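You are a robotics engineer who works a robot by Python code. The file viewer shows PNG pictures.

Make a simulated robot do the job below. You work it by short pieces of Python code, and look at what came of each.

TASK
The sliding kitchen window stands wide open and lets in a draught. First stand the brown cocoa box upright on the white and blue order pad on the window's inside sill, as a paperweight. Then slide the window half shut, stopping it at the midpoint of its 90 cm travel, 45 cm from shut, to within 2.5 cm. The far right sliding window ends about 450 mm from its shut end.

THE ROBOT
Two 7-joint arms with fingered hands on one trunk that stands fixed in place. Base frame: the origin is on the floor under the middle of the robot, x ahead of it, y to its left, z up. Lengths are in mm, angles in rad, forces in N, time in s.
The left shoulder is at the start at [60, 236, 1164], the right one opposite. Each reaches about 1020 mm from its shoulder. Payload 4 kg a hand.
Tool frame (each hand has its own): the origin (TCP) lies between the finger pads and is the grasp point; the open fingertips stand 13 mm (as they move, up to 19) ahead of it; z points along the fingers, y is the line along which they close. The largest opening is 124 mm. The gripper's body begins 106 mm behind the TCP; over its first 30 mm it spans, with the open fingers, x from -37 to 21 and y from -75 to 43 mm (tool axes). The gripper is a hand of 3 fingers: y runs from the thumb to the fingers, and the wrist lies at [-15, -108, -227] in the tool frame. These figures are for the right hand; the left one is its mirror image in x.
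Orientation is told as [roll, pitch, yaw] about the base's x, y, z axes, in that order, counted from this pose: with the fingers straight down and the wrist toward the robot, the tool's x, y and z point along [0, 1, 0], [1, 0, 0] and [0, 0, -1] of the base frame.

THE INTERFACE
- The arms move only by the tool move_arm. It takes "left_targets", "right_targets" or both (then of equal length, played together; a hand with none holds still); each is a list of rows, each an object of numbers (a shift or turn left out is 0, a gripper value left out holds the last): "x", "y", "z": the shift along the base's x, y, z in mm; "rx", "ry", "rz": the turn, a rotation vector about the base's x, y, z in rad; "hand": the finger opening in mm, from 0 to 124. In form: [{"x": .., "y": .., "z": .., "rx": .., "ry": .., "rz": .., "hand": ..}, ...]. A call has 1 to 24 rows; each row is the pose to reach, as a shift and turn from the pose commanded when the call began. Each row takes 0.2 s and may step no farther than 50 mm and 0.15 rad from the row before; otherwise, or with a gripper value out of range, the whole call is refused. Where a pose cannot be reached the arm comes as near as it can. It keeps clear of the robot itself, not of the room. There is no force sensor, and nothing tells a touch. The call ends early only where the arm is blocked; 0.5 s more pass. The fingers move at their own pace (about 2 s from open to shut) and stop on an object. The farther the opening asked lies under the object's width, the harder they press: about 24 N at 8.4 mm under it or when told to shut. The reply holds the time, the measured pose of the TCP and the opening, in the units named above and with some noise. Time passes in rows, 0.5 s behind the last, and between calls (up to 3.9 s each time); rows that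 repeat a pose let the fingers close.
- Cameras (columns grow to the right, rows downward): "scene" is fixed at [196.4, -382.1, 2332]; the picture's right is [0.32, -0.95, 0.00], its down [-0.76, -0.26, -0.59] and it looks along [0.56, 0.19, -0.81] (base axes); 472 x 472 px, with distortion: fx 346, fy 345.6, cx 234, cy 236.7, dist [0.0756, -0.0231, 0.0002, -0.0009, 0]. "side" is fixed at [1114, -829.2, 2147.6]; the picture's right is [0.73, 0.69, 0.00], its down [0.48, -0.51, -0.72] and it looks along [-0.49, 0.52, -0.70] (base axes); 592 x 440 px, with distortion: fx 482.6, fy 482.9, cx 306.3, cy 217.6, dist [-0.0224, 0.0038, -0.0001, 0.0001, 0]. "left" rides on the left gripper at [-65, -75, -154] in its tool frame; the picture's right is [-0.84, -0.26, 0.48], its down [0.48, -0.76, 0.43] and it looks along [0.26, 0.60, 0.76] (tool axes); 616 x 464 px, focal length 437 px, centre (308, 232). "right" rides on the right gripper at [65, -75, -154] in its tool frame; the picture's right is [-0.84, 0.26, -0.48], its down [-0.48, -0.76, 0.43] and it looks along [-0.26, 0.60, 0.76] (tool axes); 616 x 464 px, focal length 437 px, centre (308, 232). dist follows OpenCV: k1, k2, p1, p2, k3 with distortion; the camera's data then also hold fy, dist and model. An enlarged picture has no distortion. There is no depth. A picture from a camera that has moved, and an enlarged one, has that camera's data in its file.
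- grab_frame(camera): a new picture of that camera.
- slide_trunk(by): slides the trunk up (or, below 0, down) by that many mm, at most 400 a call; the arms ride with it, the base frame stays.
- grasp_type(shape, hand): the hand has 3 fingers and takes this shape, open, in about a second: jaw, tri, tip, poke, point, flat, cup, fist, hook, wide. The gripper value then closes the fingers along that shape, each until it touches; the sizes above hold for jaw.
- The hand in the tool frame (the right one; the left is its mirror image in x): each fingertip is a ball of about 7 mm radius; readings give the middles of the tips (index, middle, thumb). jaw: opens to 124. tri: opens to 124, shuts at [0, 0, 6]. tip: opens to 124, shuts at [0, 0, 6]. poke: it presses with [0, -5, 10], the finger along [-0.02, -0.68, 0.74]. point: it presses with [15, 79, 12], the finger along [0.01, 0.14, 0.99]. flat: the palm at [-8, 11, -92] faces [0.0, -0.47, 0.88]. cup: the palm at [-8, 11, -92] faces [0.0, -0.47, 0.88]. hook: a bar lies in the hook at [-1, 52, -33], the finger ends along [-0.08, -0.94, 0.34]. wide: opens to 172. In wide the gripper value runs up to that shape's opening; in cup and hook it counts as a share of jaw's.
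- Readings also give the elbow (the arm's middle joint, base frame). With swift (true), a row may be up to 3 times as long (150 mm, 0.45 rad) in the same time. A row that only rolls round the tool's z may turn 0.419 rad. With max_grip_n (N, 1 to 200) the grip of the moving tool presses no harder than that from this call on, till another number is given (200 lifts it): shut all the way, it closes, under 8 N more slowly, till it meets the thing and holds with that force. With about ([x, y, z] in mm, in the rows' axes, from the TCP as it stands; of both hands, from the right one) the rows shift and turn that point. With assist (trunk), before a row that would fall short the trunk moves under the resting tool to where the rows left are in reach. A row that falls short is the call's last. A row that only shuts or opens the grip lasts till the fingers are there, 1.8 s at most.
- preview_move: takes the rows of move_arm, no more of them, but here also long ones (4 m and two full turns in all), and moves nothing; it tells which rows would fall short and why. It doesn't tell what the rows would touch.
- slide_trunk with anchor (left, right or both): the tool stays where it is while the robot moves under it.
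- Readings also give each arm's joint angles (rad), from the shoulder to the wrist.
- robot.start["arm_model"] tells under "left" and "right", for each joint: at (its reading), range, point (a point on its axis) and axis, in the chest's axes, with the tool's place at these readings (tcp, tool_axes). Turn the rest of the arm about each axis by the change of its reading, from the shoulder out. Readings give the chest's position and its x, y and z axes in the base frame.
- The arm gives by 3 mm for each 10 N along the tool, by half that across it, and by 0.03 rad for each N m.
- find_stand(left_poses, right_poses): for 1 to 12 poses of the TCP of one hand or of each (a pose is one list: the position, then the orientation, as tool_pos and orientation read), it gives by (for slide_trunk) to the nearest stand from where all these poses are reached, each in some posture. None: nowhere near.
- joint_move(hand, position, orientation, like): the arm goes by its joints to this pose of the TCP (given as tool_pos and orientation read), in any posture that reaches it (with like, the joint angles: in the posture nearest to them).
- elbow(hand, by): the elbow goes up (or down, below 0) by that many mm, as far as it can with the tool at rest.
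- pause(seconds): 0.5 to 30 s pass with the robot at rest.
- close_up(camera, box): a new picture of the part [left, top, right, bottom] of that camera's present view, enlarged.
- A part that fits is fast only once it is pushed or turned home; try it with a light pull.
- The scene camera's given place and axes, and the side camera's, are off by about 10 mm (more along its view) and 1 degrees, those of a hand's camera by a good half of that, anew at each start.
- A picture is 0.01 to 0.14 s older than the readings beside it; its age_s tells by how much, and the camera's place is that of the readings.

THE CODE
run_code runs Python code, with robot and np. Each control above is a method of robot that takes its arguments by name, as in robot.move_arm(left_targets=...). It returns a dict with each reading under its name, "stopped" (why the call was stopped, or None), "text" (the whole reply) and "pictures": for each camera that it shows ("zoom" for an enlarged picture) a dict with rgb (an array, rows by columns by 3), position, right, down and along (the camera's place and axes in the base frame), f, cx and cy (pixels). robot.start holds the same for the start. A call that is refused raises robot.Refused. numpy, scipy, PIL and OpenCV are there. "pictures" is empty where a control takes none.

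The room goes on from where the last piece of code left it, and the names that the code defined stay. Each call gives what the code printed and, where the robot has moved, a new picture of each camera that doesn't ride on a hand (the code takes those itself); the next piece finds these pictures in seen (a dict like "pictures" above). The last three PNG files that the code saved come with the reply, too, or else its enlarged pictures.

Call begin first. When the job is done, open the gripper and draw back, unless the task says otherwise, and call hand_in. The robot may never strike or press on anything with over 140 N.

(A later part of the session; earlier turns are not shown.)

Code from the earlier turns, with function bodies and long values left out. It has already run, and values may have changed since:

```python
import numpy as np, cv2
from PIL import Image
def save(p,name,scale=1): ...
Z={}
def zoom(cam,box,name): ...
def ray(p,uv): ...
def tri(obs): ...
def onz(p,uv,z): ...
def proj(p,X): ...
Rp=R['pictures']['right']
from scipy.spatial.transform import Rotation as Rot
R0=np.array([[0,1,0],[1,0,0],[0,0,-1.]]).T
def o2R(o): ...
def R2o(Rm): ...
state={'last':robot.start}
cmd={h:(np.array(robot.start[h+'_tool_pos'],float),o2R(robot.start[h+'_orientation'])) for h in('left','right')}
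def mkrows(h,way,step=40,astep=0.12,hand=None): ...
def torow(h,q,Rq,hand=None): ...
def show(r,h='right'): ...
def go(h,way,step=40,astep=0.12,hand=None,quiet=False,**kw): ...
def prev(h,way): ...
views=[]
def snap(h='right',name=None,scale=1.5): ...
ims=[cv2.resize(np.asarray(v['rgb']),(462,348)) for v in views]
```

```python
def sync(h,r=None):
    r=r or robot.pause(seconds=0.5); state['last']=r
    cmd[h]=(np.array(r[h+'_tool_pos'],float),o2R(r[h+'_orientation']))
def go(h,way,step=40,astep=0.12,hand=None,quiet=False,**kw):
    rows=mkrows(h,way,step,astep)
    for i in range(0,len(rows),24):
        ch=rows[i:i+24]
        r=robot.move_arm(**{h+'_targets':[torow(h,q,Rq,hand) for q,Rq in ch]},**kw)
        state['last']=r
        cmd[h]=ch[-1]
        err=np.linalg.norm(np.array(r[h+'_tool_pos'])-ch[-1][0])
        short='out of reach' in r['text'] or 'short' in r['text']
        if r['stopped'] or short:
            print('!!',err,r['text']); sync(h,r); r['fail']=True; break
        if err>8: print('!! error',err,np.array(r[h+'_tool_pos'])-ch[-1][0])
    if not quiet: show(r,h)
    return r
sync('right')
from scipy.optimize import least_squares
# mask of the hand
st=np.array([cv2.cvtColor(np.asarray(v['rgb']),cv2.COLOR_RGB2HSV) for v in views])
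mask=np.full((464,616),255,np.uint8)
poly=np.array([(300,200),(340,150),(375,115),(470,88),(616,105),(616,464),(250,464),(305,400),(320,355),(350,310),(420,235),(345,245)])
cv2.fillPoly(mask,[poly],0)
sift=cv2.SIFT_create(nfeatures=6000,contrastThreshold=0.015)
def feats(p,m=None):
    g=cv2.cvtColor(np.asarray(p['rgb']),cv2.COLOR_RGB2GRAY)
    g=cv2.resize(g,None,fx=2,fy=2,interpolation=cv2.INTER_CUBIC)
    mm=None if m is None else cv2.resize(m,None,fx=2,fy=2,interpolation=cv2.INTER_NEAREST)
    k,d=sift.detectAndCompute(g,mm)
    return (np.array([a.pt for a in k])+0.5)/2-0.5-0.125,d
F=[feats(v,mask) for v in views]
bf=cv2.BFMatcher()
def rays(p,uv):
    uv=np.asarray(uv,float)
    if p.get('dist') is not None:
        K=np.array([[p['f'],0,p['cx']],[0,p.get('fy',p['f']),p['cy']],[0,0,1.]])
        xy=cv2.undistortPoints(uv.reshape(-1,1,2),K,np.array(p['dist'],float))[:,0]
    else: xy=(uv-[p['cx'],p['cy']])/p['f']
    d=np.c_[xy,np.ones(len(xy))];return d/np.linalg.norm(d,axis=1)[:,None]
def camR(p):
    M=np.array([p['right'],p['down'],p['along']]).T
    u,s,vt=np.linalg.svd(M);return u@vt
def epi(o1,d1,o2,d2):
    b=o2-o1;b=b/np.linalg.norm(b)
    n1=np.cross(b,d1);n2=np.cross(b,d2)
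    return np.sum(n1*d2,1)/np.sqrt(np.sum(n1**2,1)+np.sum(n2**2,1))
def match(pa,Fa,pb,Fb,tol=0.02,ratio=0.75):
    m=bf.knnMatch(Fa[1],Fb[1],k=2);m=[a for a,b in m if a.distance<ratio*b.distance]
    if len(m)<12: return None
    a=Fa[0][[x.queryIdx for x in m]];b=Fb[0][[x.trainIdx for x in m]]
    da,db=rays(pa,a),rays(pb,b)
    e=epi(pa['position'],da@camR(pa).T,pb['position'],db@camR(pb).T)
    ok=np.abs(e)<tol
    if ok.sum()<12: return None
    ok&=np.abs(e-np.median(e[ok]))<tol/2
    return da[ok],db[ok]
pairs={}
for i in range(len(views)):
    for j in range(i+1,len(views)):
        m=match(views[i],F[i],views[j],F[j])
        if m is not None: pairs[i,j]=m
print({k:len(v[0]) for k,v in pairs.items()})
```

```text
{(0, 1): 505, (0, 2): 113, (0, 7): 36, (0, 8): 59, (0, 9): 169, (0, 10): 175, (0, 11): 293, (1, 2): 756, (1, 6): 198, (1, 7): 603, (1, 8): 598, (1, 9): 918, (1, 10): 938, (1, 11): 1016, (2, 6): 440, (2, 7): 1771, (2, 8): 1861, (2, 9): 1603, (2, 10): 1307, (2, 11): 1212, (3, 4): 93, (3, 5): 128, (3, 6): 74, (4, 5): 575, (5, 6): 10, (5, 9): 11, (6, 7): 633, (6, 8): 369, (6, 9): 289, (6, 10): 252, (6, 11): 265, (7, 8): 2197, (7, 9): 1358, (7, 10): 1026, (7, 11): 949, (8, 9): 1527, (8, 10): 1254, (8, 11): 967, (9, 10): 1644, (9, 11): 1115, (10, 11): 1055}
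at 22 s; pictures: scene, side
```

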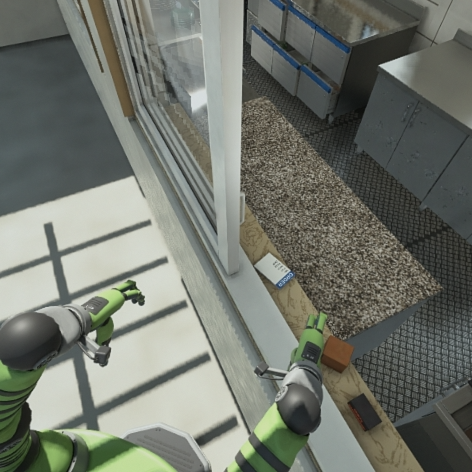

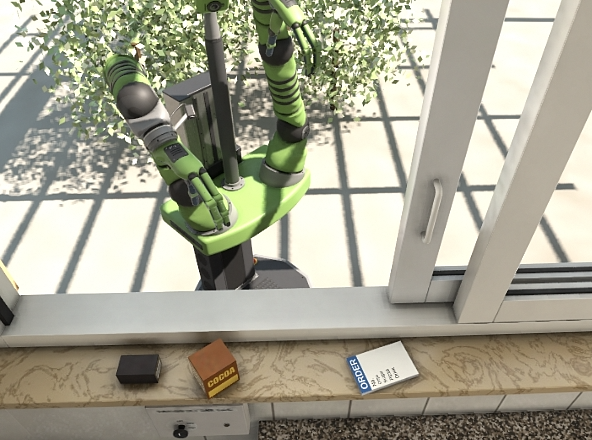

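```python
rng=np.random.default_rng(0)
sub={k:(v[0][ix],v[1][ix]) for k,v in pairs.items() for ix in [rng.permutation(len(v[0]))[:200]] if len(v[0])>30}
N=len(views);CR=[camR(v) for v in views]
def poses(x):
    out=[]
    for i,v in enumerate(views):
        e=x[6+6*i:12+6*i]
        Rm=CR[i]@Rot.from_rotvec(x[3:6]+e[3:]).as_matrix()
        out.append((v['position']+CR[i]@x[:3]+e[:3],Rm))
    return out
def res(x):
    ps=poses(x);r=[]
    for (i,j),(a,b) in sub.items():
        e=epi(ps[i][0],a@ps[i][1].T,ps[j][0],b@ps[j][1].T)*437/0.3
        r.append(np.sign(e)*np.sqrt(2*np.log1p(e*e/2))*0.5)
    E=x[6:].reshape(-1,6)
    r+=[x[:3]/5,x[3:6]/0.01,(E[:,:3]/0.4).ravel(),(E[:,3:]/0.0012).ravel()]
    return np.concatenate(r)
x0=np.zeros(6+6*N);sc=np.tile([1,1,1,.002,.002,.002],N+1)
s=least_squares(res,x0,x_scale=sc,max_nfev=60)
xs=s.x;print(xs[:6].round(4));print(xs[6:].reshape(-1,6).round(4))
cov=np.linalg.inv(s.jac.T@s.jac);print('sd',np.sqrt(np.diag(cov))[:6].round(4))
ps=poses(xs)
print(np.median(np.concatenate([np.abs(epi(ps[i][0],a@ps[i][1].T,ps[j][0],b@ps[j][1].T)*437) for (i,j),(a,b) in sub.items()])))
def setpose(p,o,Rm):
    q=dict(p);q['position']=o;q['right'],q['down'],q['along']=Rm.T;return q
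V=[setpose(v,*pp) for v,pp in zip(views,ps)]
def fixR(p):
    C=camR(p);return setpose(p,p['position']+C@xs[:3],C@Rot.from_rotvec(xs[3:6]).as_matrix())
```

```text
[-1.1072e+00  1.4112e+00 -2.4048e+00 -1.5000e-03  3.8000e-03 -4.2000e-03]
[[-2.580e-02  2.780e-02 -6.380e-02 -3.000e-04  6.000e-04 -3.000e-04]
 [ 2.325e-01 -9.430e-02 -2.255e-01 -2.200e-03  2.000e-04 -1.000e-04]
 [-2.787e-01 -8.100e-02  1.715e-01 -6.000e-04 -1.000e-03  7.000e-04]
 [ 1.020e-02  4.282e-01  8.000e-04 -2.000e-04 -3.000e-04 -2.000e-04]
 [ 8.980e-02  1.026e-01  8.640e-02 -3.000e-04 -4.000e-04  1.000e-04]
 [ 7.990e-02 -2.689e-01 -6.360e-02  3.000e-04  4.000e-04 -3.000e-04]
 [-1.439e-01 -3.753e-01 -2.920e-02 -2.000e-04  1.000e-03 -0.000e+00]
 [ 1.082e-01  1.800e-01 -8.800e-02  7.000e-04 -6.000e-04 -3.000e-04]
 [-2.532e-01 -2.987e-01  1.933e-01  7.000e-04  2.000e-03  4.000e-04]
 [-3.590e-01  3.747e-01  7.140e-02  1.700e-03 -4.000e-04  1.100e-03]
 [ 5.368e-01 -1.867e-01 -1.550e-01  1.000e-04 -8.000e-04 -1.100e-03]
 [ 3.200e-03  1.916e-01  1.017e-01  1.000e-04 -7.000e-04  2.000e-04]]
sd [8.9020e-01 9.6890e-01 1.2764e+00 1.3000e-03 1.1000e-03 1.9000e-03]
0.06842214053972219
at 22 s; pictures: none, as the robot has not moved
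```

```python
s15=lambda uv:(np.array(uv,float)+0.5)/1.5-0.5
# box top corners A(outer,left) B(inner,left) C(inner,right) D(outer,right)
obs={'A':[(0,s15((509,376))),(1,s15((438,496))),(2,s15((266,430)))],
'B':[(1,s15((471,432))),(2,s15((277,340)))],
'C':[(0,s15((580,375))),(2,s15((381,362)))],
'D':[(0,s15((563,420))),(2,s15((377,447)))],
'Ab':[(0,s15((471,403))),(1,s15((396,518))),(2,s15((237,467)))],
'Db':[(0,s15((521,443))),(1,s15((463,568))),(2,s15((337,481)))],
'pad_far_in':[(0,s15((377,105))),(1,s15((290,117)))],
'pad_near_in':[(0,s15((437,181))),(1,s15((367,212))),(2,s15((40,119)))],
'pad_near_out':[(0,s15((391,198))),(1,s15((303,241)))],
'sash_in':[(0,s15((289,99))),(1,s15((153,114)))],
'sash_out':[(0,s15((251,99))),(1,s15((97,113)))],
}
PT={}
for k,o in obs.items():
    X,e=tri([(V[i],uv) for i,uv in o]);PT[k]=X;print(k,X,e)
def crops(X,idx,name,half=20,sc=6,cams=None):
    rows=[]
    for x in X:
        row=[]
        for p in (cams or [V[i] for i in idx]):
            uv=proj(p,x);im=np.asarray(p['rgb'])
            M=np.array([[sc,0,half*sc-uv[0]*sc],[0,sc,half*sc-uv[1]*sc]])
            c=cv2.warpAffine(im,M,(2*half*sc,2*half*sc),flags=cv2.INTER_CUBIC)
            cv2.drawMarker(c,(half*sc,half*sc),(255,0,0),cv2.MARKER_CROSS,14,1);row.append(c)
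        rows.append(np.hstack(row))
    Image.fromarray(np.vstack(rows)).save(name)
crops([PT[k] for k in 'ABCD'],[1,2,7,8,9],'c.png')
crops([PT[k] for k in ['pad_far_in','pad_near_in','pad_near_out','sash_in','sash_out']],[0,1,9,10,11],'d.png')
```

```text
A [ 584.8 -536.6 1224.6] [0.2, 0.5, 0.3]
B [ 653.6 -549.5 1219.9] [0.5, 0.5]
C [ 639.4 -624.7 1224. ] [0.9, 0.9]
D [ 574.3 -616.2 1218.7] [0.2, 0.2]
Ab [ 585.  -535.6 1144.5] [0.3, 0.6, 0.5]
Db [ 572.  -612.9 1141. ] [0.1, 0.7, 0.7]
pad_far_in [ 935.2 -270.1 1153.1] [0.6, 0.6]
pad_near_in [ 882.7 -390.4 1142.9] [0.4, 2.1, 1.8]
pad_near_out [ 806.7 -346.7 1140.6] [1.0, 1.0]
sash_in [ 801.3 -185.1 1193.3] [0.2, 0.2]
sash_out [ 775.1 -151.2 1186.1] [0.4, 0.4]
at 22 s; pictures: c.png, d.png
```

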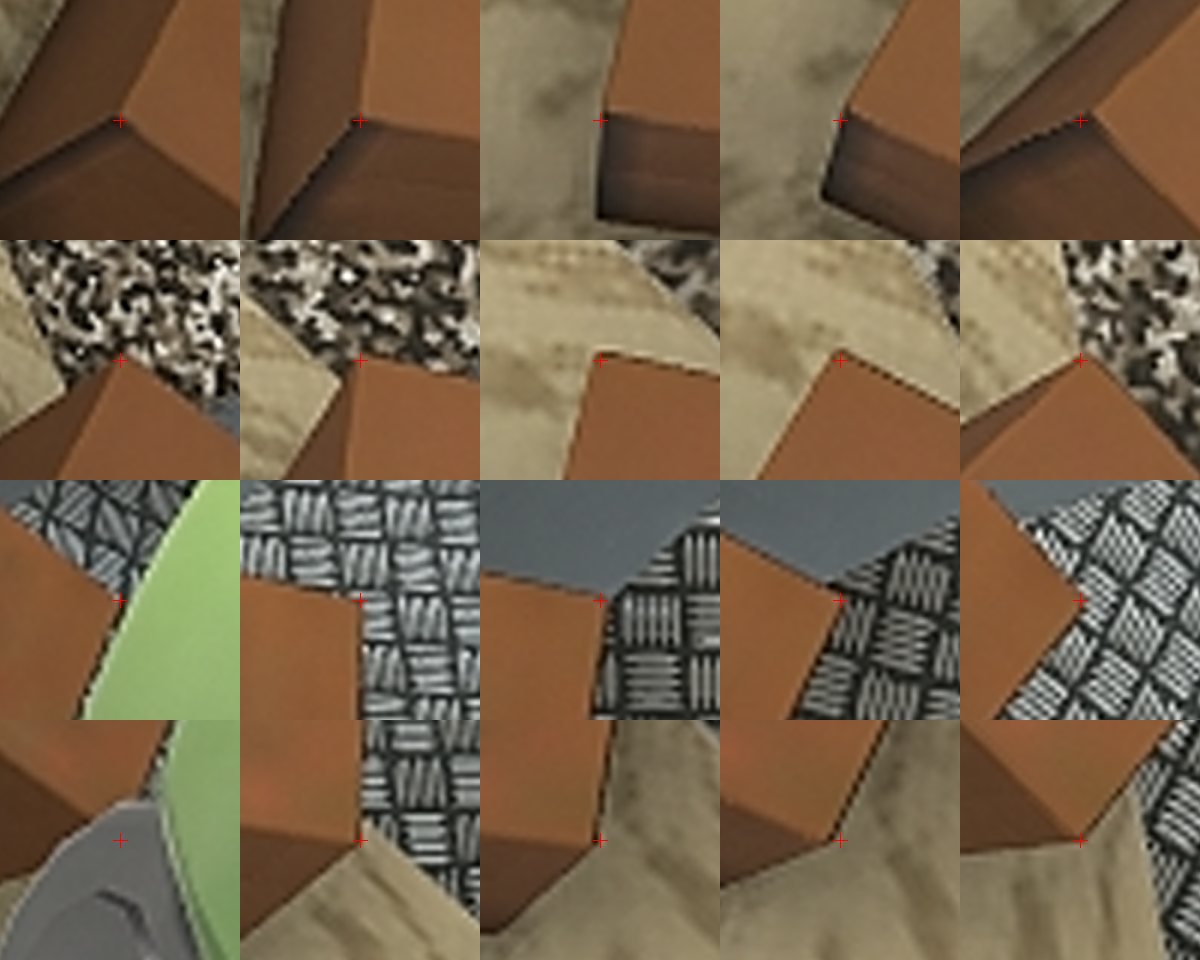

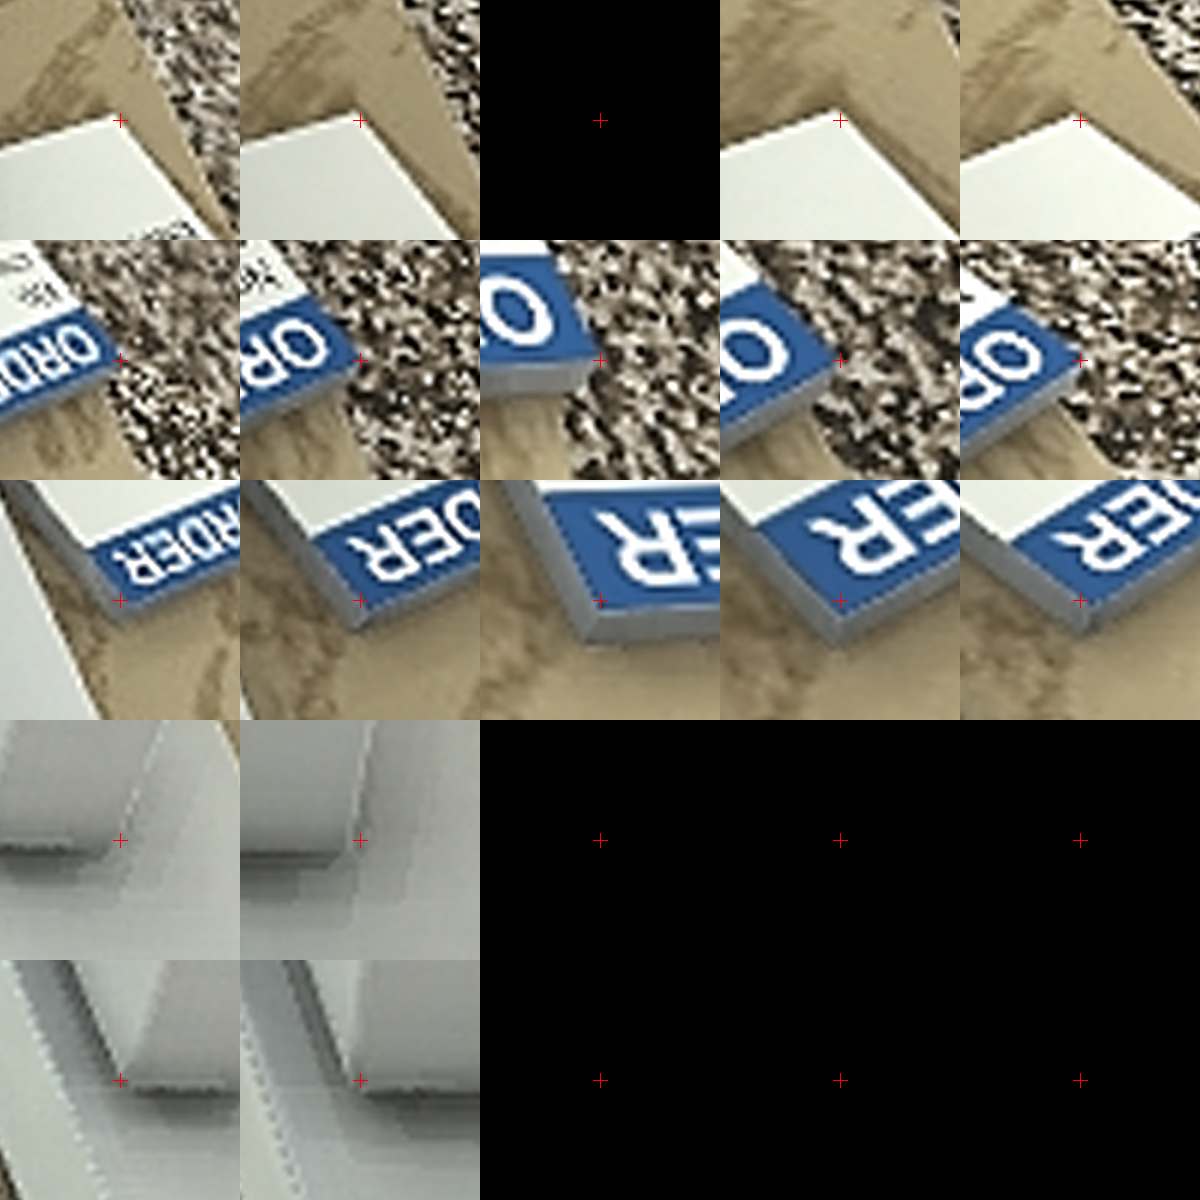

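```python
def tri2(o1,d1,o2,d2):
    b=o2-o1;a=np.sum(d1*d2,1);p=d1@b;q=d2@b
    t1=(p-a*q)/(1-a*a);t2=(a*p-q)/(1-a*a)
    X1=o1+d1*t1[:,None];X2=o2+d2*t2[:,None]
    return (X1+X2)/2,np.linalg.norm(X1-X2,axis=1),np.arccos(a)
allX=[]
for (i,j),(a,b) in pairs.items():
    X,e,ang=tri2(ps[i][0],a@ps[i][1].T,ps[j][0],b@ps[j][1].T)
    allX.append(X[(e<0.6)&(ang>0.15)])
allX=np.vstack(allX)
z=allX[:,2];h,ed=np.histogram(z[(z>1100)&(z<1250)],bins=np.arange(1100,1251,2));print([(int(a),int(b)) for a,b in zip(ed,h) if b>3])
S=allX[(z>1130)&(z<1147)];print(np.median(S[:,2]),np.linalg.lstsq(np.c_[S[:,:2]-[650,-550],np.ones(len(S))],S[:,2],rcond=None)[0])
for X in S[np.argsort(S[:,0])][::max(1,len(S)//20)]: print(X.round(1),end=' ')
C=allX[(z>800)&(z<1000)];print('counter',np.median(C[:,2]))
```

```text
[(1132, 4), (1134, 18), (1144, 4), (1146, 36), (1148, 68), (1150, 36), (1152, 10), (1154, 4)]
1135.5378866011147 [1.73871941e-02 8.17518664e-03 1.14101527e+03]
[ 378.1 -741.3 1136.3] [ 382.3 -768.1 1135. ] [ 382.3 -768.1 1135. ] [ 383.2 -786.1 1134.7] [ 386.  -786.1 1133.9] [ 386.3 -794.8 1134.7] [ 386.3 -794.8 1134.7] [ 386.3 -794.8 1134.7] [ 386.3 -794.8 1134.7] [ 390.  -763.5 1133.9] [ 397.1 -755.8 1135.7] [ 400.7 -757.9 1134.9] [ 406.3 -788.7 1135.2] [ 408.9 -755.8 1132.9] [ 408.9 -755.8 1132.9] [ 412.  -790.4 1136. ] [ 419.3 -793.4 1134.9] [ 424.  -794.9 1134.8] [ 424.  -794.9 1134.8] [ 431.7 -802.3 1135.4] [ 435.1 -802.8 1134.5] [ 435.1 -802.8 1134.5] [ 437.6 -798.9 1136.4] [ 441.  -799.1 1135.7] [ 816.6 -341.6 1144.3] [ 824.2 -338.7 1146.2] [ 825.6 -343.  1146.4] [ 832.3 -340.9 1144.8] [ 838.2 -349.3 1146.3] [ 841.2 -360.9 1146.8] [ 843.9 -349.2 1146.9] [ 853.6 -362.3 1146.2] [ 862.7 -367.6 1146.5] [ 863.6 -359.3 1146.6] [ 864.3 -359.1 1145.9] [ 864.5 -359.  1145.3] [ 871.9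 -363.4 1146.8] [ 872.3 -363.3 1146.1] counter 878.2310747413162
at 22 s; pictures: none, as the robot has not moved
```

```python
zoom('side',[0,255,110,345],'z7');zoom('side',[380,255,490,340],'z8');zoom('side',[385,165,485,255],'z9')
```

```text
z7 (444, 592, 3) {'position': array([1114. , -829.2, 2147.6]), 'right': array([0.7257, 0.688 , 0.    ]), 'down': array([ 0.4788, -0.5051, -0.718 ]), 'along': array([-0.494 ,  0.5211, -0.696 ]), 'f': 2351.8, 'cx': 1518.4, 'cy': -182.9, 'age_s': 0.069}
z8 (444, 592, 3) {'position': array([1114. , -829.2, 2147.6]), 'right': array([0.7257, 0.688 , 0.    ]), 'down': array([ 0.4788, -0.5051, -0.718 ]), 'along': array([-0.494 ,  0.5211, -0.696 ]), 'f': 2508.0, 'cx': -375.2, 'cy': -194.6, 'age_s': 0.069}
z9 (444, 592, 3) {'position': array([1114. , -829.2, 2147.6]), 'right': array([0.7257, 0.688 , 0.    ]), 'down': array([ 0.4788, -0.5051, -0.718 ]), 'along': array([-0.494 ,  0.5211, -0.696 ]), 'f': 2374.0, 'cx': -338.6, 'cy': 259.4, 'age_s': 0.069}
at 22 s; pictures: z7.png, z8.png, z9.png
```

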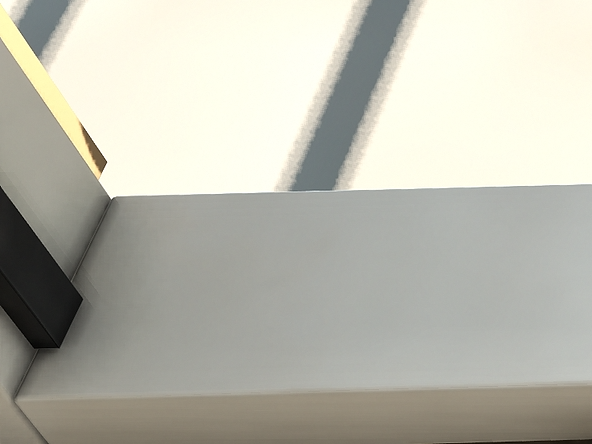

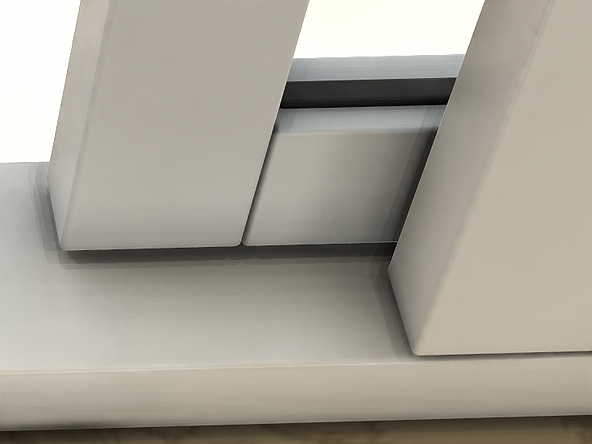

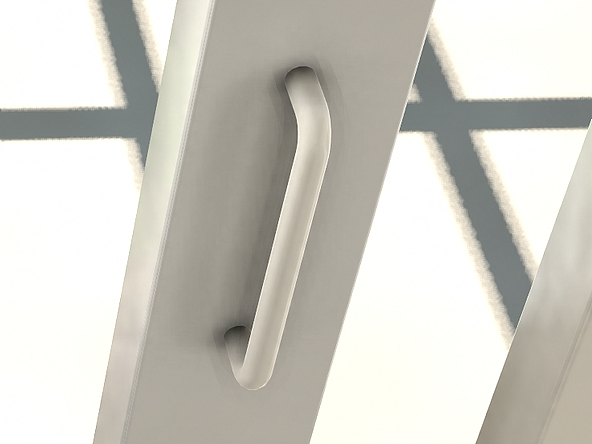

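```python
def enl(p,box,sc,name=None):
    l,t,r_,b=box;im=np.asarray(p['rgb'])
    M=np.array([[sc,0,-l*sc],[0,sc,-t*sc]],float)
    c=cv2.warpAffine(im,M,(int((r_-l)*sc),int((b-t)*sc)),flags=cv2.INTER_CUBIC)
    q=dict(p);q['rgb']=c;q['f']=p['f']*sc;q['cx']=(p['cx']-l)*sc;q['cy']=(p['cy']-t)*sc
    if 'fy' in p:q['fy']=p['fy']*sc
    if name: save(q,name)
    return q
e4=enl(V[4],(160,140,340,320),4,'a.png');e5=enl(V[5],(240,170,420,350),4,'b.png');e3=enl(V[3],(60,240,400,400),3,'c.png')
```

```text
at 22 s; pictures: a.png, b.png, c.png
```

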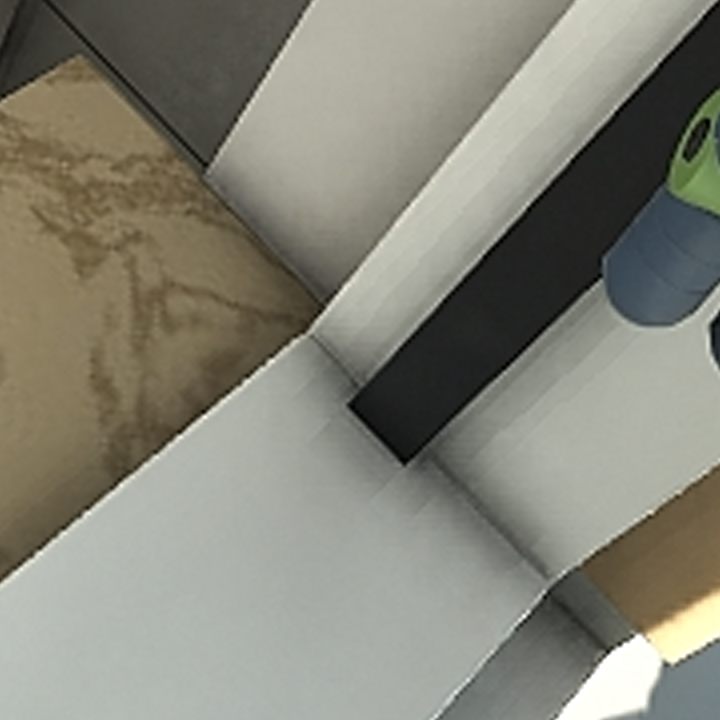

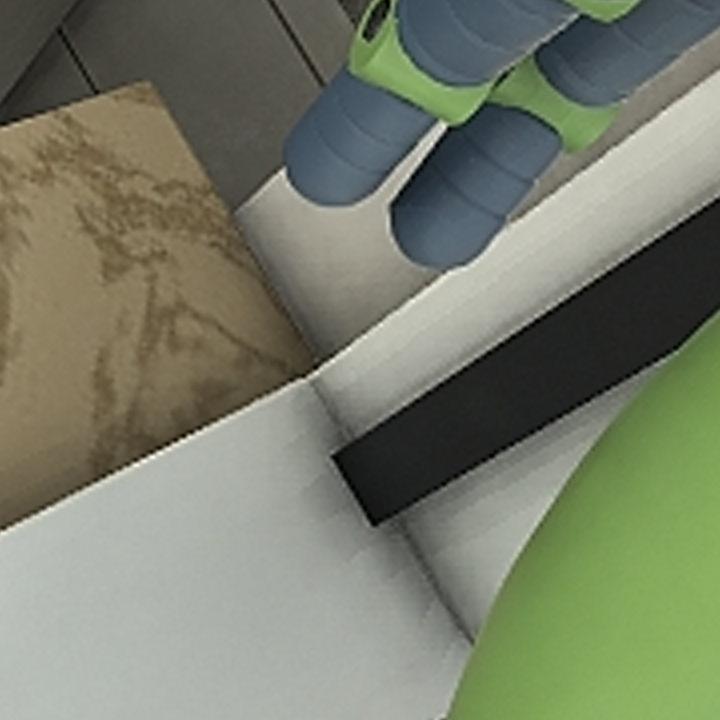

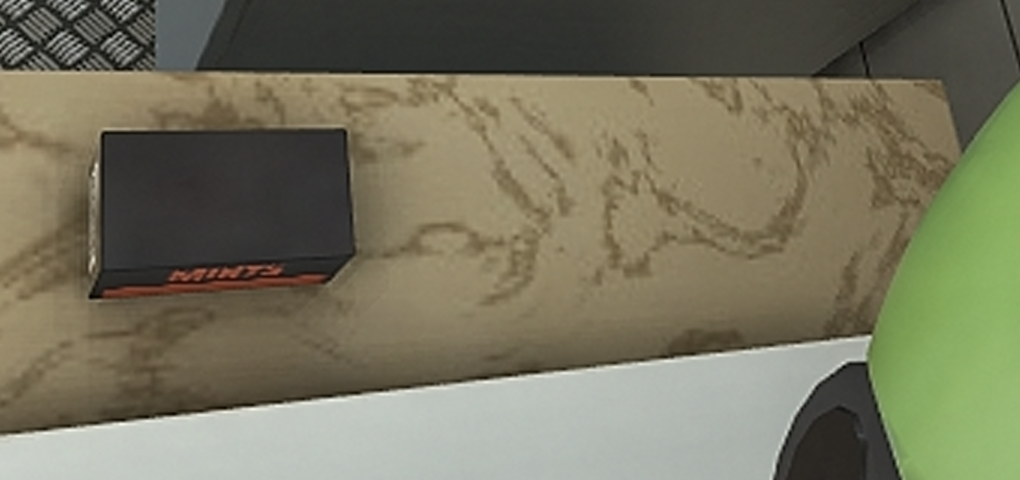

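```python
# joint fit of scene & side pose with hand-view observations
def cfix(p,x):
    C=camR(p);return setpose(p,p['position']+C@x[:3],C@Rot.from_rotvec(x[3:6]).as_matrix())
sc0=robot.start['pictures']['scene'];sd0=robot.start['pictures']['side']
s25=lambda uv:(np.array(uv,float)+0.5)/2.5-0.5
def fromcrop(X,i,dx,dy): return (V[i],proj(V[i],X)+np.array([dx,dy])/6)
O={
'A':dict(h=[fromcrop(PT['A'],1,1,0),fromcrop(PT['A'],2,3,-2),fromcrop(PT['A'],7,7,-7),fromcrop(PT['A'],8,9,-14),fromcrop(PT['A'],9,14,-8)],side=[('z1',(381,159))],scene=[('z4',(108,201))]),
'B':dict(h=[fromcrop(PT['B'],1,3,0),fromcrop(PT['B'],2,-3,2),fromcrop(PT['B'],7,-3,-7),fromcrop(PT['B'],8,0,-9),fromcrop(PT['B'],9,3,-2)],side=[('z1',(425,222))],scene=[('z4',(154,91))]),
'C':dict(h=[fromcrop(PT['C'],2,1,3),fromcrop(PT['C'],7,8,-2),fromcrop(PT['C'],8,3,-6),fromcrop(PT['C'],9,3,-2)],side=[('z1',(333,278))],scene=[('z4',(292,160))]),
'D':dict(h=[fromcrop(PT['D'],2,0,0),fromcrop(PT['D'],7,-2,4),fromcrop(PT['D'],8,-8,3),fromcrop(PT['D'],9,0,0)],side=[('z1',(292,213))],scene=[('z4',(251,275))]),
'Ab':dict(h=[(V[i],uv) for i,uv in obs['Ab']],side=[],scene=[('z4',(79,244))]),
'Db':dict(h=[(V[i],uv) for i,uv in obs['Db']],side=[],scene=[('z4',(213,316))]),
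'pfi':dict(h=[fromcrop(PT['pad_far_in'],0,-4,-6),fromcrop(PT['pad_far_in'],1,-3,-9),fromcrop(PT['pad_far_in'],10,-5,-10),fromcrop(PT['pad_far_in'],11,-3,-7)],side=[('z6',(359,318))],scene=[('z5',(284,145))]),
'pni':dict(h=[fromcrop(PT['pad_near_in'],1,0,0),fromcrop(PT['pad_near_in'],9,-3,2),fromcrop(PT['pad_near_in'],10,0,0),fromcrop(PT['pad_near_in'],11,3,0)],side=[('z6',(164,386))],scene=[('z5',(420,261))]),
'pno':dict(h=[fromcrop(PT['pad_near_out'],1,2,4),fromcrop(PT['pad_near_out'],9,0,10),fromcrop(PT['pad_near_out'],10,2,14),fromcrop(PT['pad_near_out'],11,8,8)],side=[('z6',(112,265))],scene=[('z5',(339,334))]),
'pfo':dict(h=[],side=[('z6',(297,207))],scene=[('z5',(202,214))]),
'seal_in':dict(h=[(e4,(347,405)),(e5,(332,456))],side=[('z7',(59,348))],scene=[]),
'seal_out':dict(h=[(e4,(406,466)),(e5,(373,527))],side=[('z7',(83,299))],scene=[]),
'jamb_in':dict(h=[(e4,(310,332)),(e5,(309,376))],side=[('z7',(15,400))],scene=[]),
'jamb_out':dict(h=[(e4,(551,583))],side=[('z7',(113,198))],scene=[]),
'sill_end':dict(h=[(e4,(81,55)),(e5,(150,81)),(e3,(941,80))],side=[],scene=[]),
'sash_in':dict(h=[(V[1],s15((152,116))),(V[0],s15((287,101)))],side=[('z8',(61,249))],scene=[('z5',(124,243))]),
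'sash_out':dict(h=[(V[1],s15((97,114))),(V[0],s15((251,99)))],side=[],scene=[('z5',(69,264))]),
'mint1':dict(h=[(e3,(103,131))],side=[('z1',(202,262))],scene=[('z4',(341,426))]),
'mint2':dict(h=[(e3,(104,262))],side=[('z1',(210,205))],scene=[]),
'mint3':dict(h=[(e3,(355,253))],side=[('z1',(107,208))],scene=[]),
'mint4':dict(h=[(e3,(346,128))],side=[('z1',(91,264))],scene=[]),
'counter':dict(h=[(V[2],s15((480,180)))],side=[],scene=[('z3',(470,200))]),
}
O.pop('counter')
def allobs(o,x):
    return o['h']+[(cfix(Z[n],x[:6]),uv) for n,uv in o['side']]+[(cfix(Z[n],x[6:]),uv) for n,uv in o['scene']]
def tri_(obs):
    A=np.zeros((3,3));b=np.zeros(3);rs=[ray(p,uv) for p,uv in obs]
    for o,d in rs:
        M=np.eye(3)-np.outer(d,d);A+=M;b+=M@o
    X=np.linalg.solve(A,b);return X,np.concatenate([np.cross(X-o,d) for o,d in rs])
def res2(x):
    return np.concatenate([tri_(allobs(o,x))[1]/0.7 for o in O.values()]+[x/np.array([10,10,20,.017,.017,.017]*2)])
s2=least_squares(res2,np.zeros(12),x_scale=[1,1,1,.001,.001,.001]*2,loss='soft_l1');xc=s2.x;print(xc.round(4))
for k,o in O.items():
    PT[k],e=tri(allobs(o,xc));print(k,PT[k],e)
SD=lambda p:cfix(p,xc[:6]);SC=lambda p:cfix(p,xc[6:])
zf=(PT['jamb_in'][2]+PT['jamb_out'][2])/2
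a=onz(SD(Z['z7']),(20,400),zf);b=onz(SD(Z['z8']),(590,358),zf);print(a,b,np.degrees(np.arctan2(*(b-a)[[1,0]])))
T=(b-a)/np.linalg.norm(b-a);Nn=np.array([T[1],-T[0],0]);Wm=np.array([T,Nn,[0,0,1]])
for k in O: print(k,(Wm@PT[k]).round(1))
```

```text
[ 2.80400e+00 -4.20590e+00 -9.05770e+00 -3.90000e-03  6.80000e-03
  2.40000e-03  6.87390e+00  4.82140e+00 -1.66554e+01 -2.21000e-02
 -1.30000e-02  3.90000e-03]
A [ 586.9 -537.5 1221.4] [0.8, 0.8, 0.5, 0.7, 0.9, 0.7, 0.7]
B [ 654.5 -549.4 1219.7] [0.9, 1.1, 0.4, 0.6, 0.4, 0.5, 0.7]
C [ 640.7 -626.3 1221.3] [0.5, 0.3, 1.0, 0.6, 0.9, 0.2]
D [ 573.5 -615.1 1220.6] [0.2, 0.4, 0.3, 0.4, 0.2, 0.5]
Ab [ 585.2 -535.7 1144.2] [0.3, 0.5, 0.6, 0.2]
Db [ 572.5 -613.6 1139.7] [0.4, 0.8, 0.6, 0.5]
pfi [ 943.1 -267.2 1148. ] [0.5, 0.0, 1.2, 0.4, 0.3, 0.4]
pni [ 878.2 -390.9 1147.1] [0.8, 0.4, 0.9, 0.2, 1.1, 0.6]
pno [ 799.4 -349.1 1147.9] [1.3, 1.0, 0.1, 0.6, 0.5, 0.4]
pfo [ 864.5 -225.4 1147. ] [0.2, 0.2]
seal_in [ 178.  -846.8 1182.6] [0.5, 0.5, 0.1]
seal_out [ 158.3 -827.  1182.4] [0.2, 0.2, 0.0]
jamb_in [ 190.2 -873.4 1181.5] [0.3, 0.4, 0.2]
jamb_out [ 105.5 -790.3 1179.3] [0.0, 0.0]
sill_end [  256.9 -1002.6  1135.4] [0.2, 0.5, 0.4]
sash_in [ 797.  -185.3 1194. ] [1.1, 1.0, 0.5, 0.3]
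sash_out [ 770.6 -152.9 1190.1] [0.6, 0.4, 0.4]
mint1 [ 527.7 -680.  1172.1] [0.8, 0.9, 0.3]
mint2 [ 493.4 -646.7 1176.8] [0.2, 0.2]
mint3 [ 432.9 -705.2 1174.4] [0.3, 0.3]
mint4 [ 467.1 -740.1 1173.7] [0.8, 0.8]
[ 191.2 -871.8 1180.4] [1003.6  -59.6 1180.4] 44.99294647553568
A [  35.   795.1 1221.4]
B [  74.4  851.3 1219.7]
C [  10.3  895.9 1221.3]
D [ -29.3  840.5 1220.6]
Ab [  35.1  792.6 1144.2]
Db [ -29.   838.7 1139.7]
pfi [ 478.   855.8 1148. ]
pni [ 344.7  897.3 1147.1]
pno [ 318.5  812.1 1147.9]
pfo [ 452.   770.6 1147. ]
seal_in [-472.8  724.7 1182.6]
seal_out [-472.8  696.8 1182.4]
jamb_in [-483.   752.1 1181.5]
jamb_out [-484.1  633.5 1179.3]
sill_end [-527.2  890.7 1135.4]
sash_in [ 432.6  694.5 1194. ]
sash_out [ 436.9  653.  1190.1]
mint1 [-107.6  854.  1172.1]
mint2 [-108.3  806.2 1176.8]
mint3 [-192.4  804.8 1174.4]
mint4 [-192.9  853.6 1173.7]
at 22 s; pictures: none, as the robot has not moved
```

```python
T=np.array([1,1,0])/2**.5;Nn=np.array([1,-1,0])/2**.5;Wm=np.array([T,Nn,[0,0,1]])
W=lambda X:(Wm@np.array(X,float)).round(1)
Bw=lambda t,n,z:Wm.T@np.array([t,n,z],float)
def onn(p,uv,n):
    o,d=ray(p,uv);return W(o+d*(n-o@Nn)/(d@Nn))
def ont(p,uv,t):
    o,d=ray(p,uv);return W(o+d*(t-o@T)/(d@T))
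z8=SD(Z['z8']);z9=SD(Z['z9'])
print('inner pane',W(onz(z8,(388,271),1181)),W(onz(z8,(413,355),1181)))
print('stile',onn(z8,(61,249),694),onn(z8,(242,246),694),onn(z9,(215,0),694),onn(z9,(121,443),694),onn(z9,(436,0),694))
print('handle feet',onn(z9,(301,78),694),onn(z9,(238,336),694))
tt=onn(z9,(301,78),694)[0]
print('handle bar',ont(z9,(315,135),tt),ont(z9,(252,378),tt),ont(z9,(284,250),tt))
print(W(tri([(SD(Z['z2']),(291,60)),(SC(Z['z3']),(141,42))])[0]),W(tri([(SD(Z['z2']),(272,155)),(SC(Z['z3']),(139,91))])[0]))
zoom('scene',[40,0,260,220],'z10');zoom('scene',[205,175,275,245],'z11');zoom('side',[400,0,592,330],'z12')
```

```text
inner pane [ 587.2  702.  1181. ] [ 587.  748. 1181.]
stile [ 432.9  694.  1193.9] [ 518.   694.  1192.6] [ 432.   694.  1615.9] [ 431.5  694.  1369.7] [ 514.5  694.  1614. ]
handle feet [ 471.3  694.  1577.6] [ 471.8  694.  1436.4]
handle bar [ 471.3  721.1 1572.7] [ 471.3  721.3 1439.8] [ 471.3  720.  1512. ]
[ 461.6  722.9 1588. ] [ 468.   723.8 1441.1]
z10 (472, 472, 3) {'position': array([ 196.4, -382.1, 2332. ]), 'right': array([ 0.3212, -0.947 ,  0.    ]), 'down': array([-0.7632, -0.2588, -0.5921]), 'along': array([ 0.5607,  0.1902, -0.8059]), 'f': 757.0, 'cx': 415.0, 'cy': 505.7, 'age_s': 0.059}
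z11 (472, 472, 3) {'position': array([ 196.4, -382.1, 2332. ]), 'right': array([ 0.3212, -0.947 ,  0.    ]), 'down': array([-0.7632, -0.2588, -0.5921]), 'along': array([ 0.5607,  0.1902, -0.8059]), 'f': 2336.7, 'cx': 195.3, 'cy': 415.8, 'age_s': 0.059}
z12 (444, 592, 3) {'position': array([1114. , -829.2, 2147.6]), 'right': array([0.7257, 0.688 , 0.    ]), 'down': array([ 0.4788, -0.5051, -0.718 ]), 'along': array([-0.494 ,  0.5211, -0.696 ]), 'f': 643.1, 'cx': 176.7, 'cy': 292.9, 'age_s': 0.069}
at 22 s; pictures: z10.png, z11.png, z12.png
```

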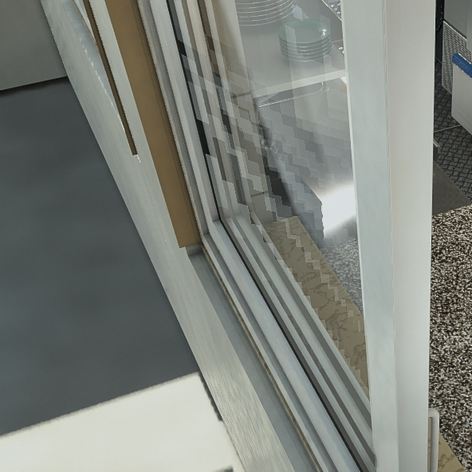

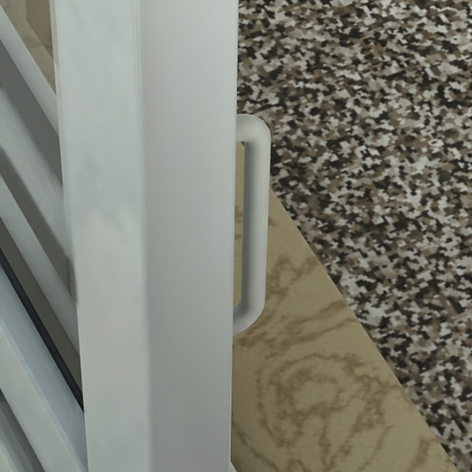

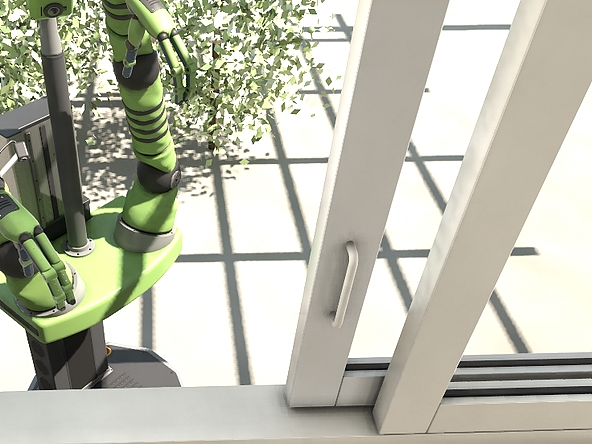

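```python
r=robot.slide_trunk(by=50);sync('right',r);sync('left',r);show(r)
Bc=np.mean([PT[k] for k in 'ABCD'],0);Pc=np.mean([PT[k] for k in ['pfi','pni','pno','pfo']],0)
u=(PT['B']-PT['A'])+(PT['C']-PT['D']);v=(PT['A']-PT['D'])+(PT['B']-PT['C'])
byaw=(np.arctan2(u[1],u[0])+np.arctan2(v[1],v[0])-np.pi/2)/2
v=(PT['pfi']-PT['pni'])+(PT['pfo']-PT['pno']);pyaw=np.arctan2(v[1],v[0])-np.pi/2
print(Bc,Pc,byaw,pyaw)
roll=0.25
Rg=o2R([roll,0,byaw]);Rpl=o2R([roll,0,-0.42])
G=np.array([Bc[0],Bc[1],1193.]);PL=np.array([Pc[0],Pc[1],1205.])
up=np.array([0,0,1.])
prev('right',[(G+110*up,Rg),(G,Rg),(G+70*up,Rg),(PL+60*up,Rpl),(PL,Rpl),(PL+90*up,Rpl)])
```

```text
t 23.1 stopped None pos [493.9, -446.8, 1536.1] ori [0.093, -0.307, -0.197] w 123.8 q [0.632, -0.326, 0.328, 1.546, 0.059, 0.869, -0.244] elbow [-7.6, -307.0, 1602.4] chest [-0.1, -0.8, 1214.1]
[ 613.9   -582.075 1220.75 ] [ 871.3  -308.15 1147.5 ] -0.17199125627417078 -0.48381132912909286
every row is in reach
right fingertips at the last pose, as now bent (base frame): [[939.0, -328.0, 1293.0], [932.0, -344.0, 1289.0], [809.0, -280.0, 1294.0]]
at 23 s; pictures: scene, side
```

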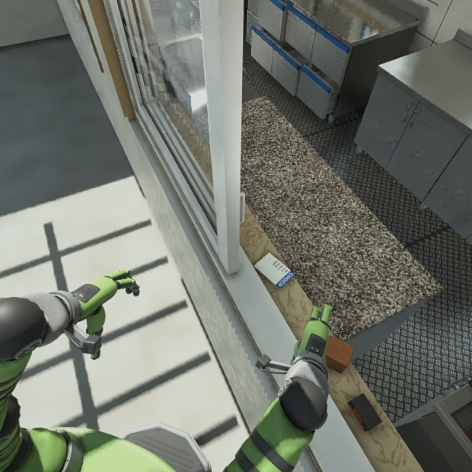

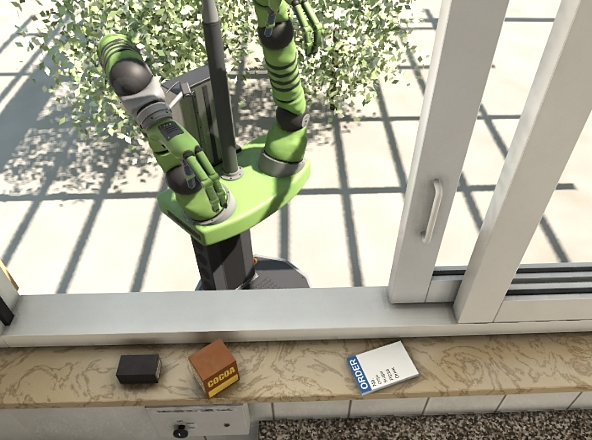

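```python
r=go('right',[(G+130*up,Rg),(G+85*up,Rg)],step=30,hand=110)
r=robot.pause(seconds=0.5);show(r);print(r['right_fingertips'])
p=snap();pf=fixR(p)
def overlay(p,pts,name,sc=1.5):
    q=enl(p,(0,0,p['rgb'].shape[1],p['rgb'].shape[0]),sc);im=q['rgb'].copy()
    for X in pts:
        u,v=proj(q,X);cv2.drawMarker(im,(int(round(u)),int(round(v))),(255,0,0),cv2.MARKER_CROSS,10,1)
    Image.fromarray(im).save(name)
overlay(pf,[PT[k] for k in ['A','B','C','D','Ab','Db']],'a.png')
q=zoom('side',[110,170,310,420],'b')
```

```text
t 26.0 stopped None pos [613.3, -582.4, 1279.1] ori [0.25, 0.003, -0.171] w 109.3 q [0.691, 0.265, 0.169, 1.339, 0.168, 0.857, -0.48] elbow [173.3, -441.8, 1536.2] chest [1.7, -1.5, 1213.0]
t 26.5 stopped None pos [613.4, -582.4, 1279.2] ori [0.247, -0.001, -0.172] w 109.3 q [0.691, 0.265, 0.169, 1.339, 0.168, 0.855, -0.48] elbow [173.3, -441.8, 1536.2] chest [1.7, -1.5, 1213.0]
[[8.1, 62.2, 4.8], [-8.4, 62.5, 4.9], [-0.3, -62.6, 4.4]]
b (444, 592, 3) {'position': array([1114. , -829.2, 2147.6]), 'right': array([0.7257, 0.688 , 0.    ]), 'down': array([ 0.4788, -0.5051, -0.718 ]), 'along': array([-0.494 ,  0.5211, -0.696 ]), 'f': 851.8, 'cx': 467.1, 'cy': 84.2, 'age_s': 0.105}
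at 27 s; pictures: scene, side, a.png, b.png
```

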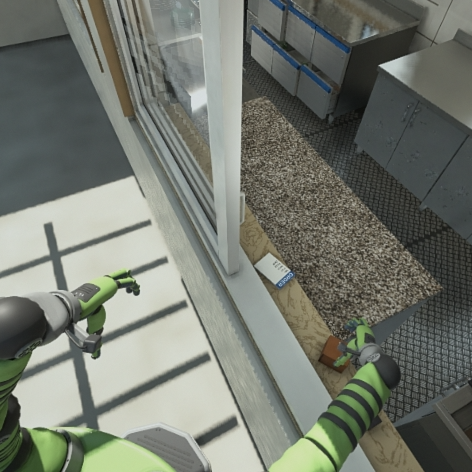

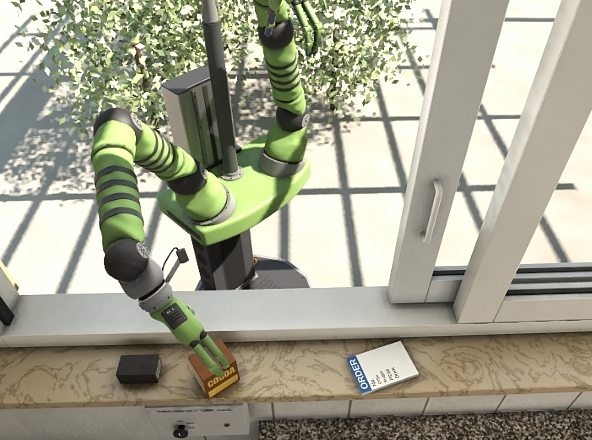

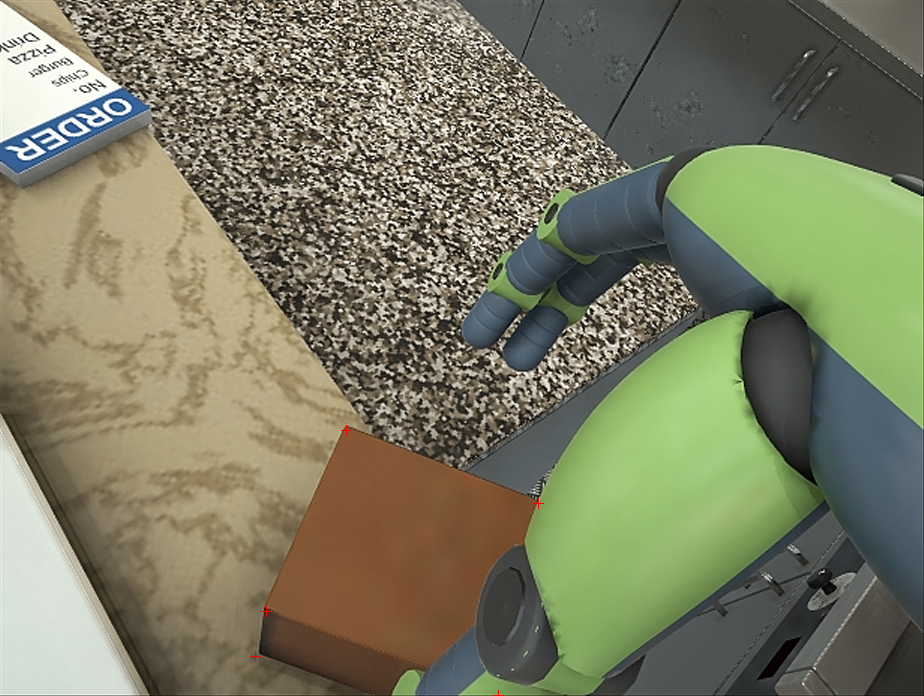

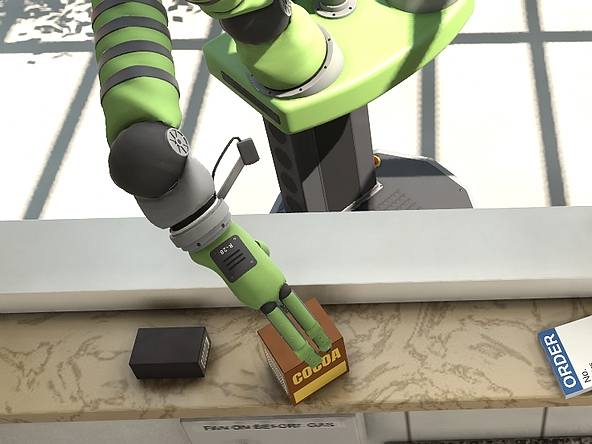

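```python
G[2]=1196
r=go('right',[(G+40*up,Rg)],step=20)
r=go('right',[(G,Rg)],step=10)
p=snap();pf=fixR(p);overlay(pf,[PT[k] for k in ['A','B','C','D','Ab','Db']],'a.png')
q=zoom('side',[160,300,270,410],'b')
```

```text
t 27.7 stopped None pos [613.9, -582.0, 1235.7] ori [0.251, 0.001, -0.171] w 109.3 q [0.717, 0.286, 0.173, 1.419, 0.202, 0.763, -0.536] elbow [179.0, -451.5, 1530.1] chest [1.7, -1.6, 1213.0]
t 29.1 stopped None pos [615.0, -581.8, 1196.8] ori [0.248, 0.001, -0.17] w 109.3 q [0.745, 0.316, 0.18, 1.478, 0.234, 0.682, -0.593] elbow [180.9, -452.9, 1523.5] chest [1.7, -1.6, 1213.0]
b (444, 592, 3) {'position': array([1114. , -829.2, 2147.6]), 'right': array([0.7257, 0.688 , 0.    ]), 'down': array([ 0.4788, -0.5051, -0.718 ]), 'along': array([-0.494 ,  0.5211, -0.696 ]), 'f': 1930.3, 'cx': 662.8, 'cy': -329.6, 'age_s': 0.109}
at 29 s; pictures: scene, side, a.png, b.png
```

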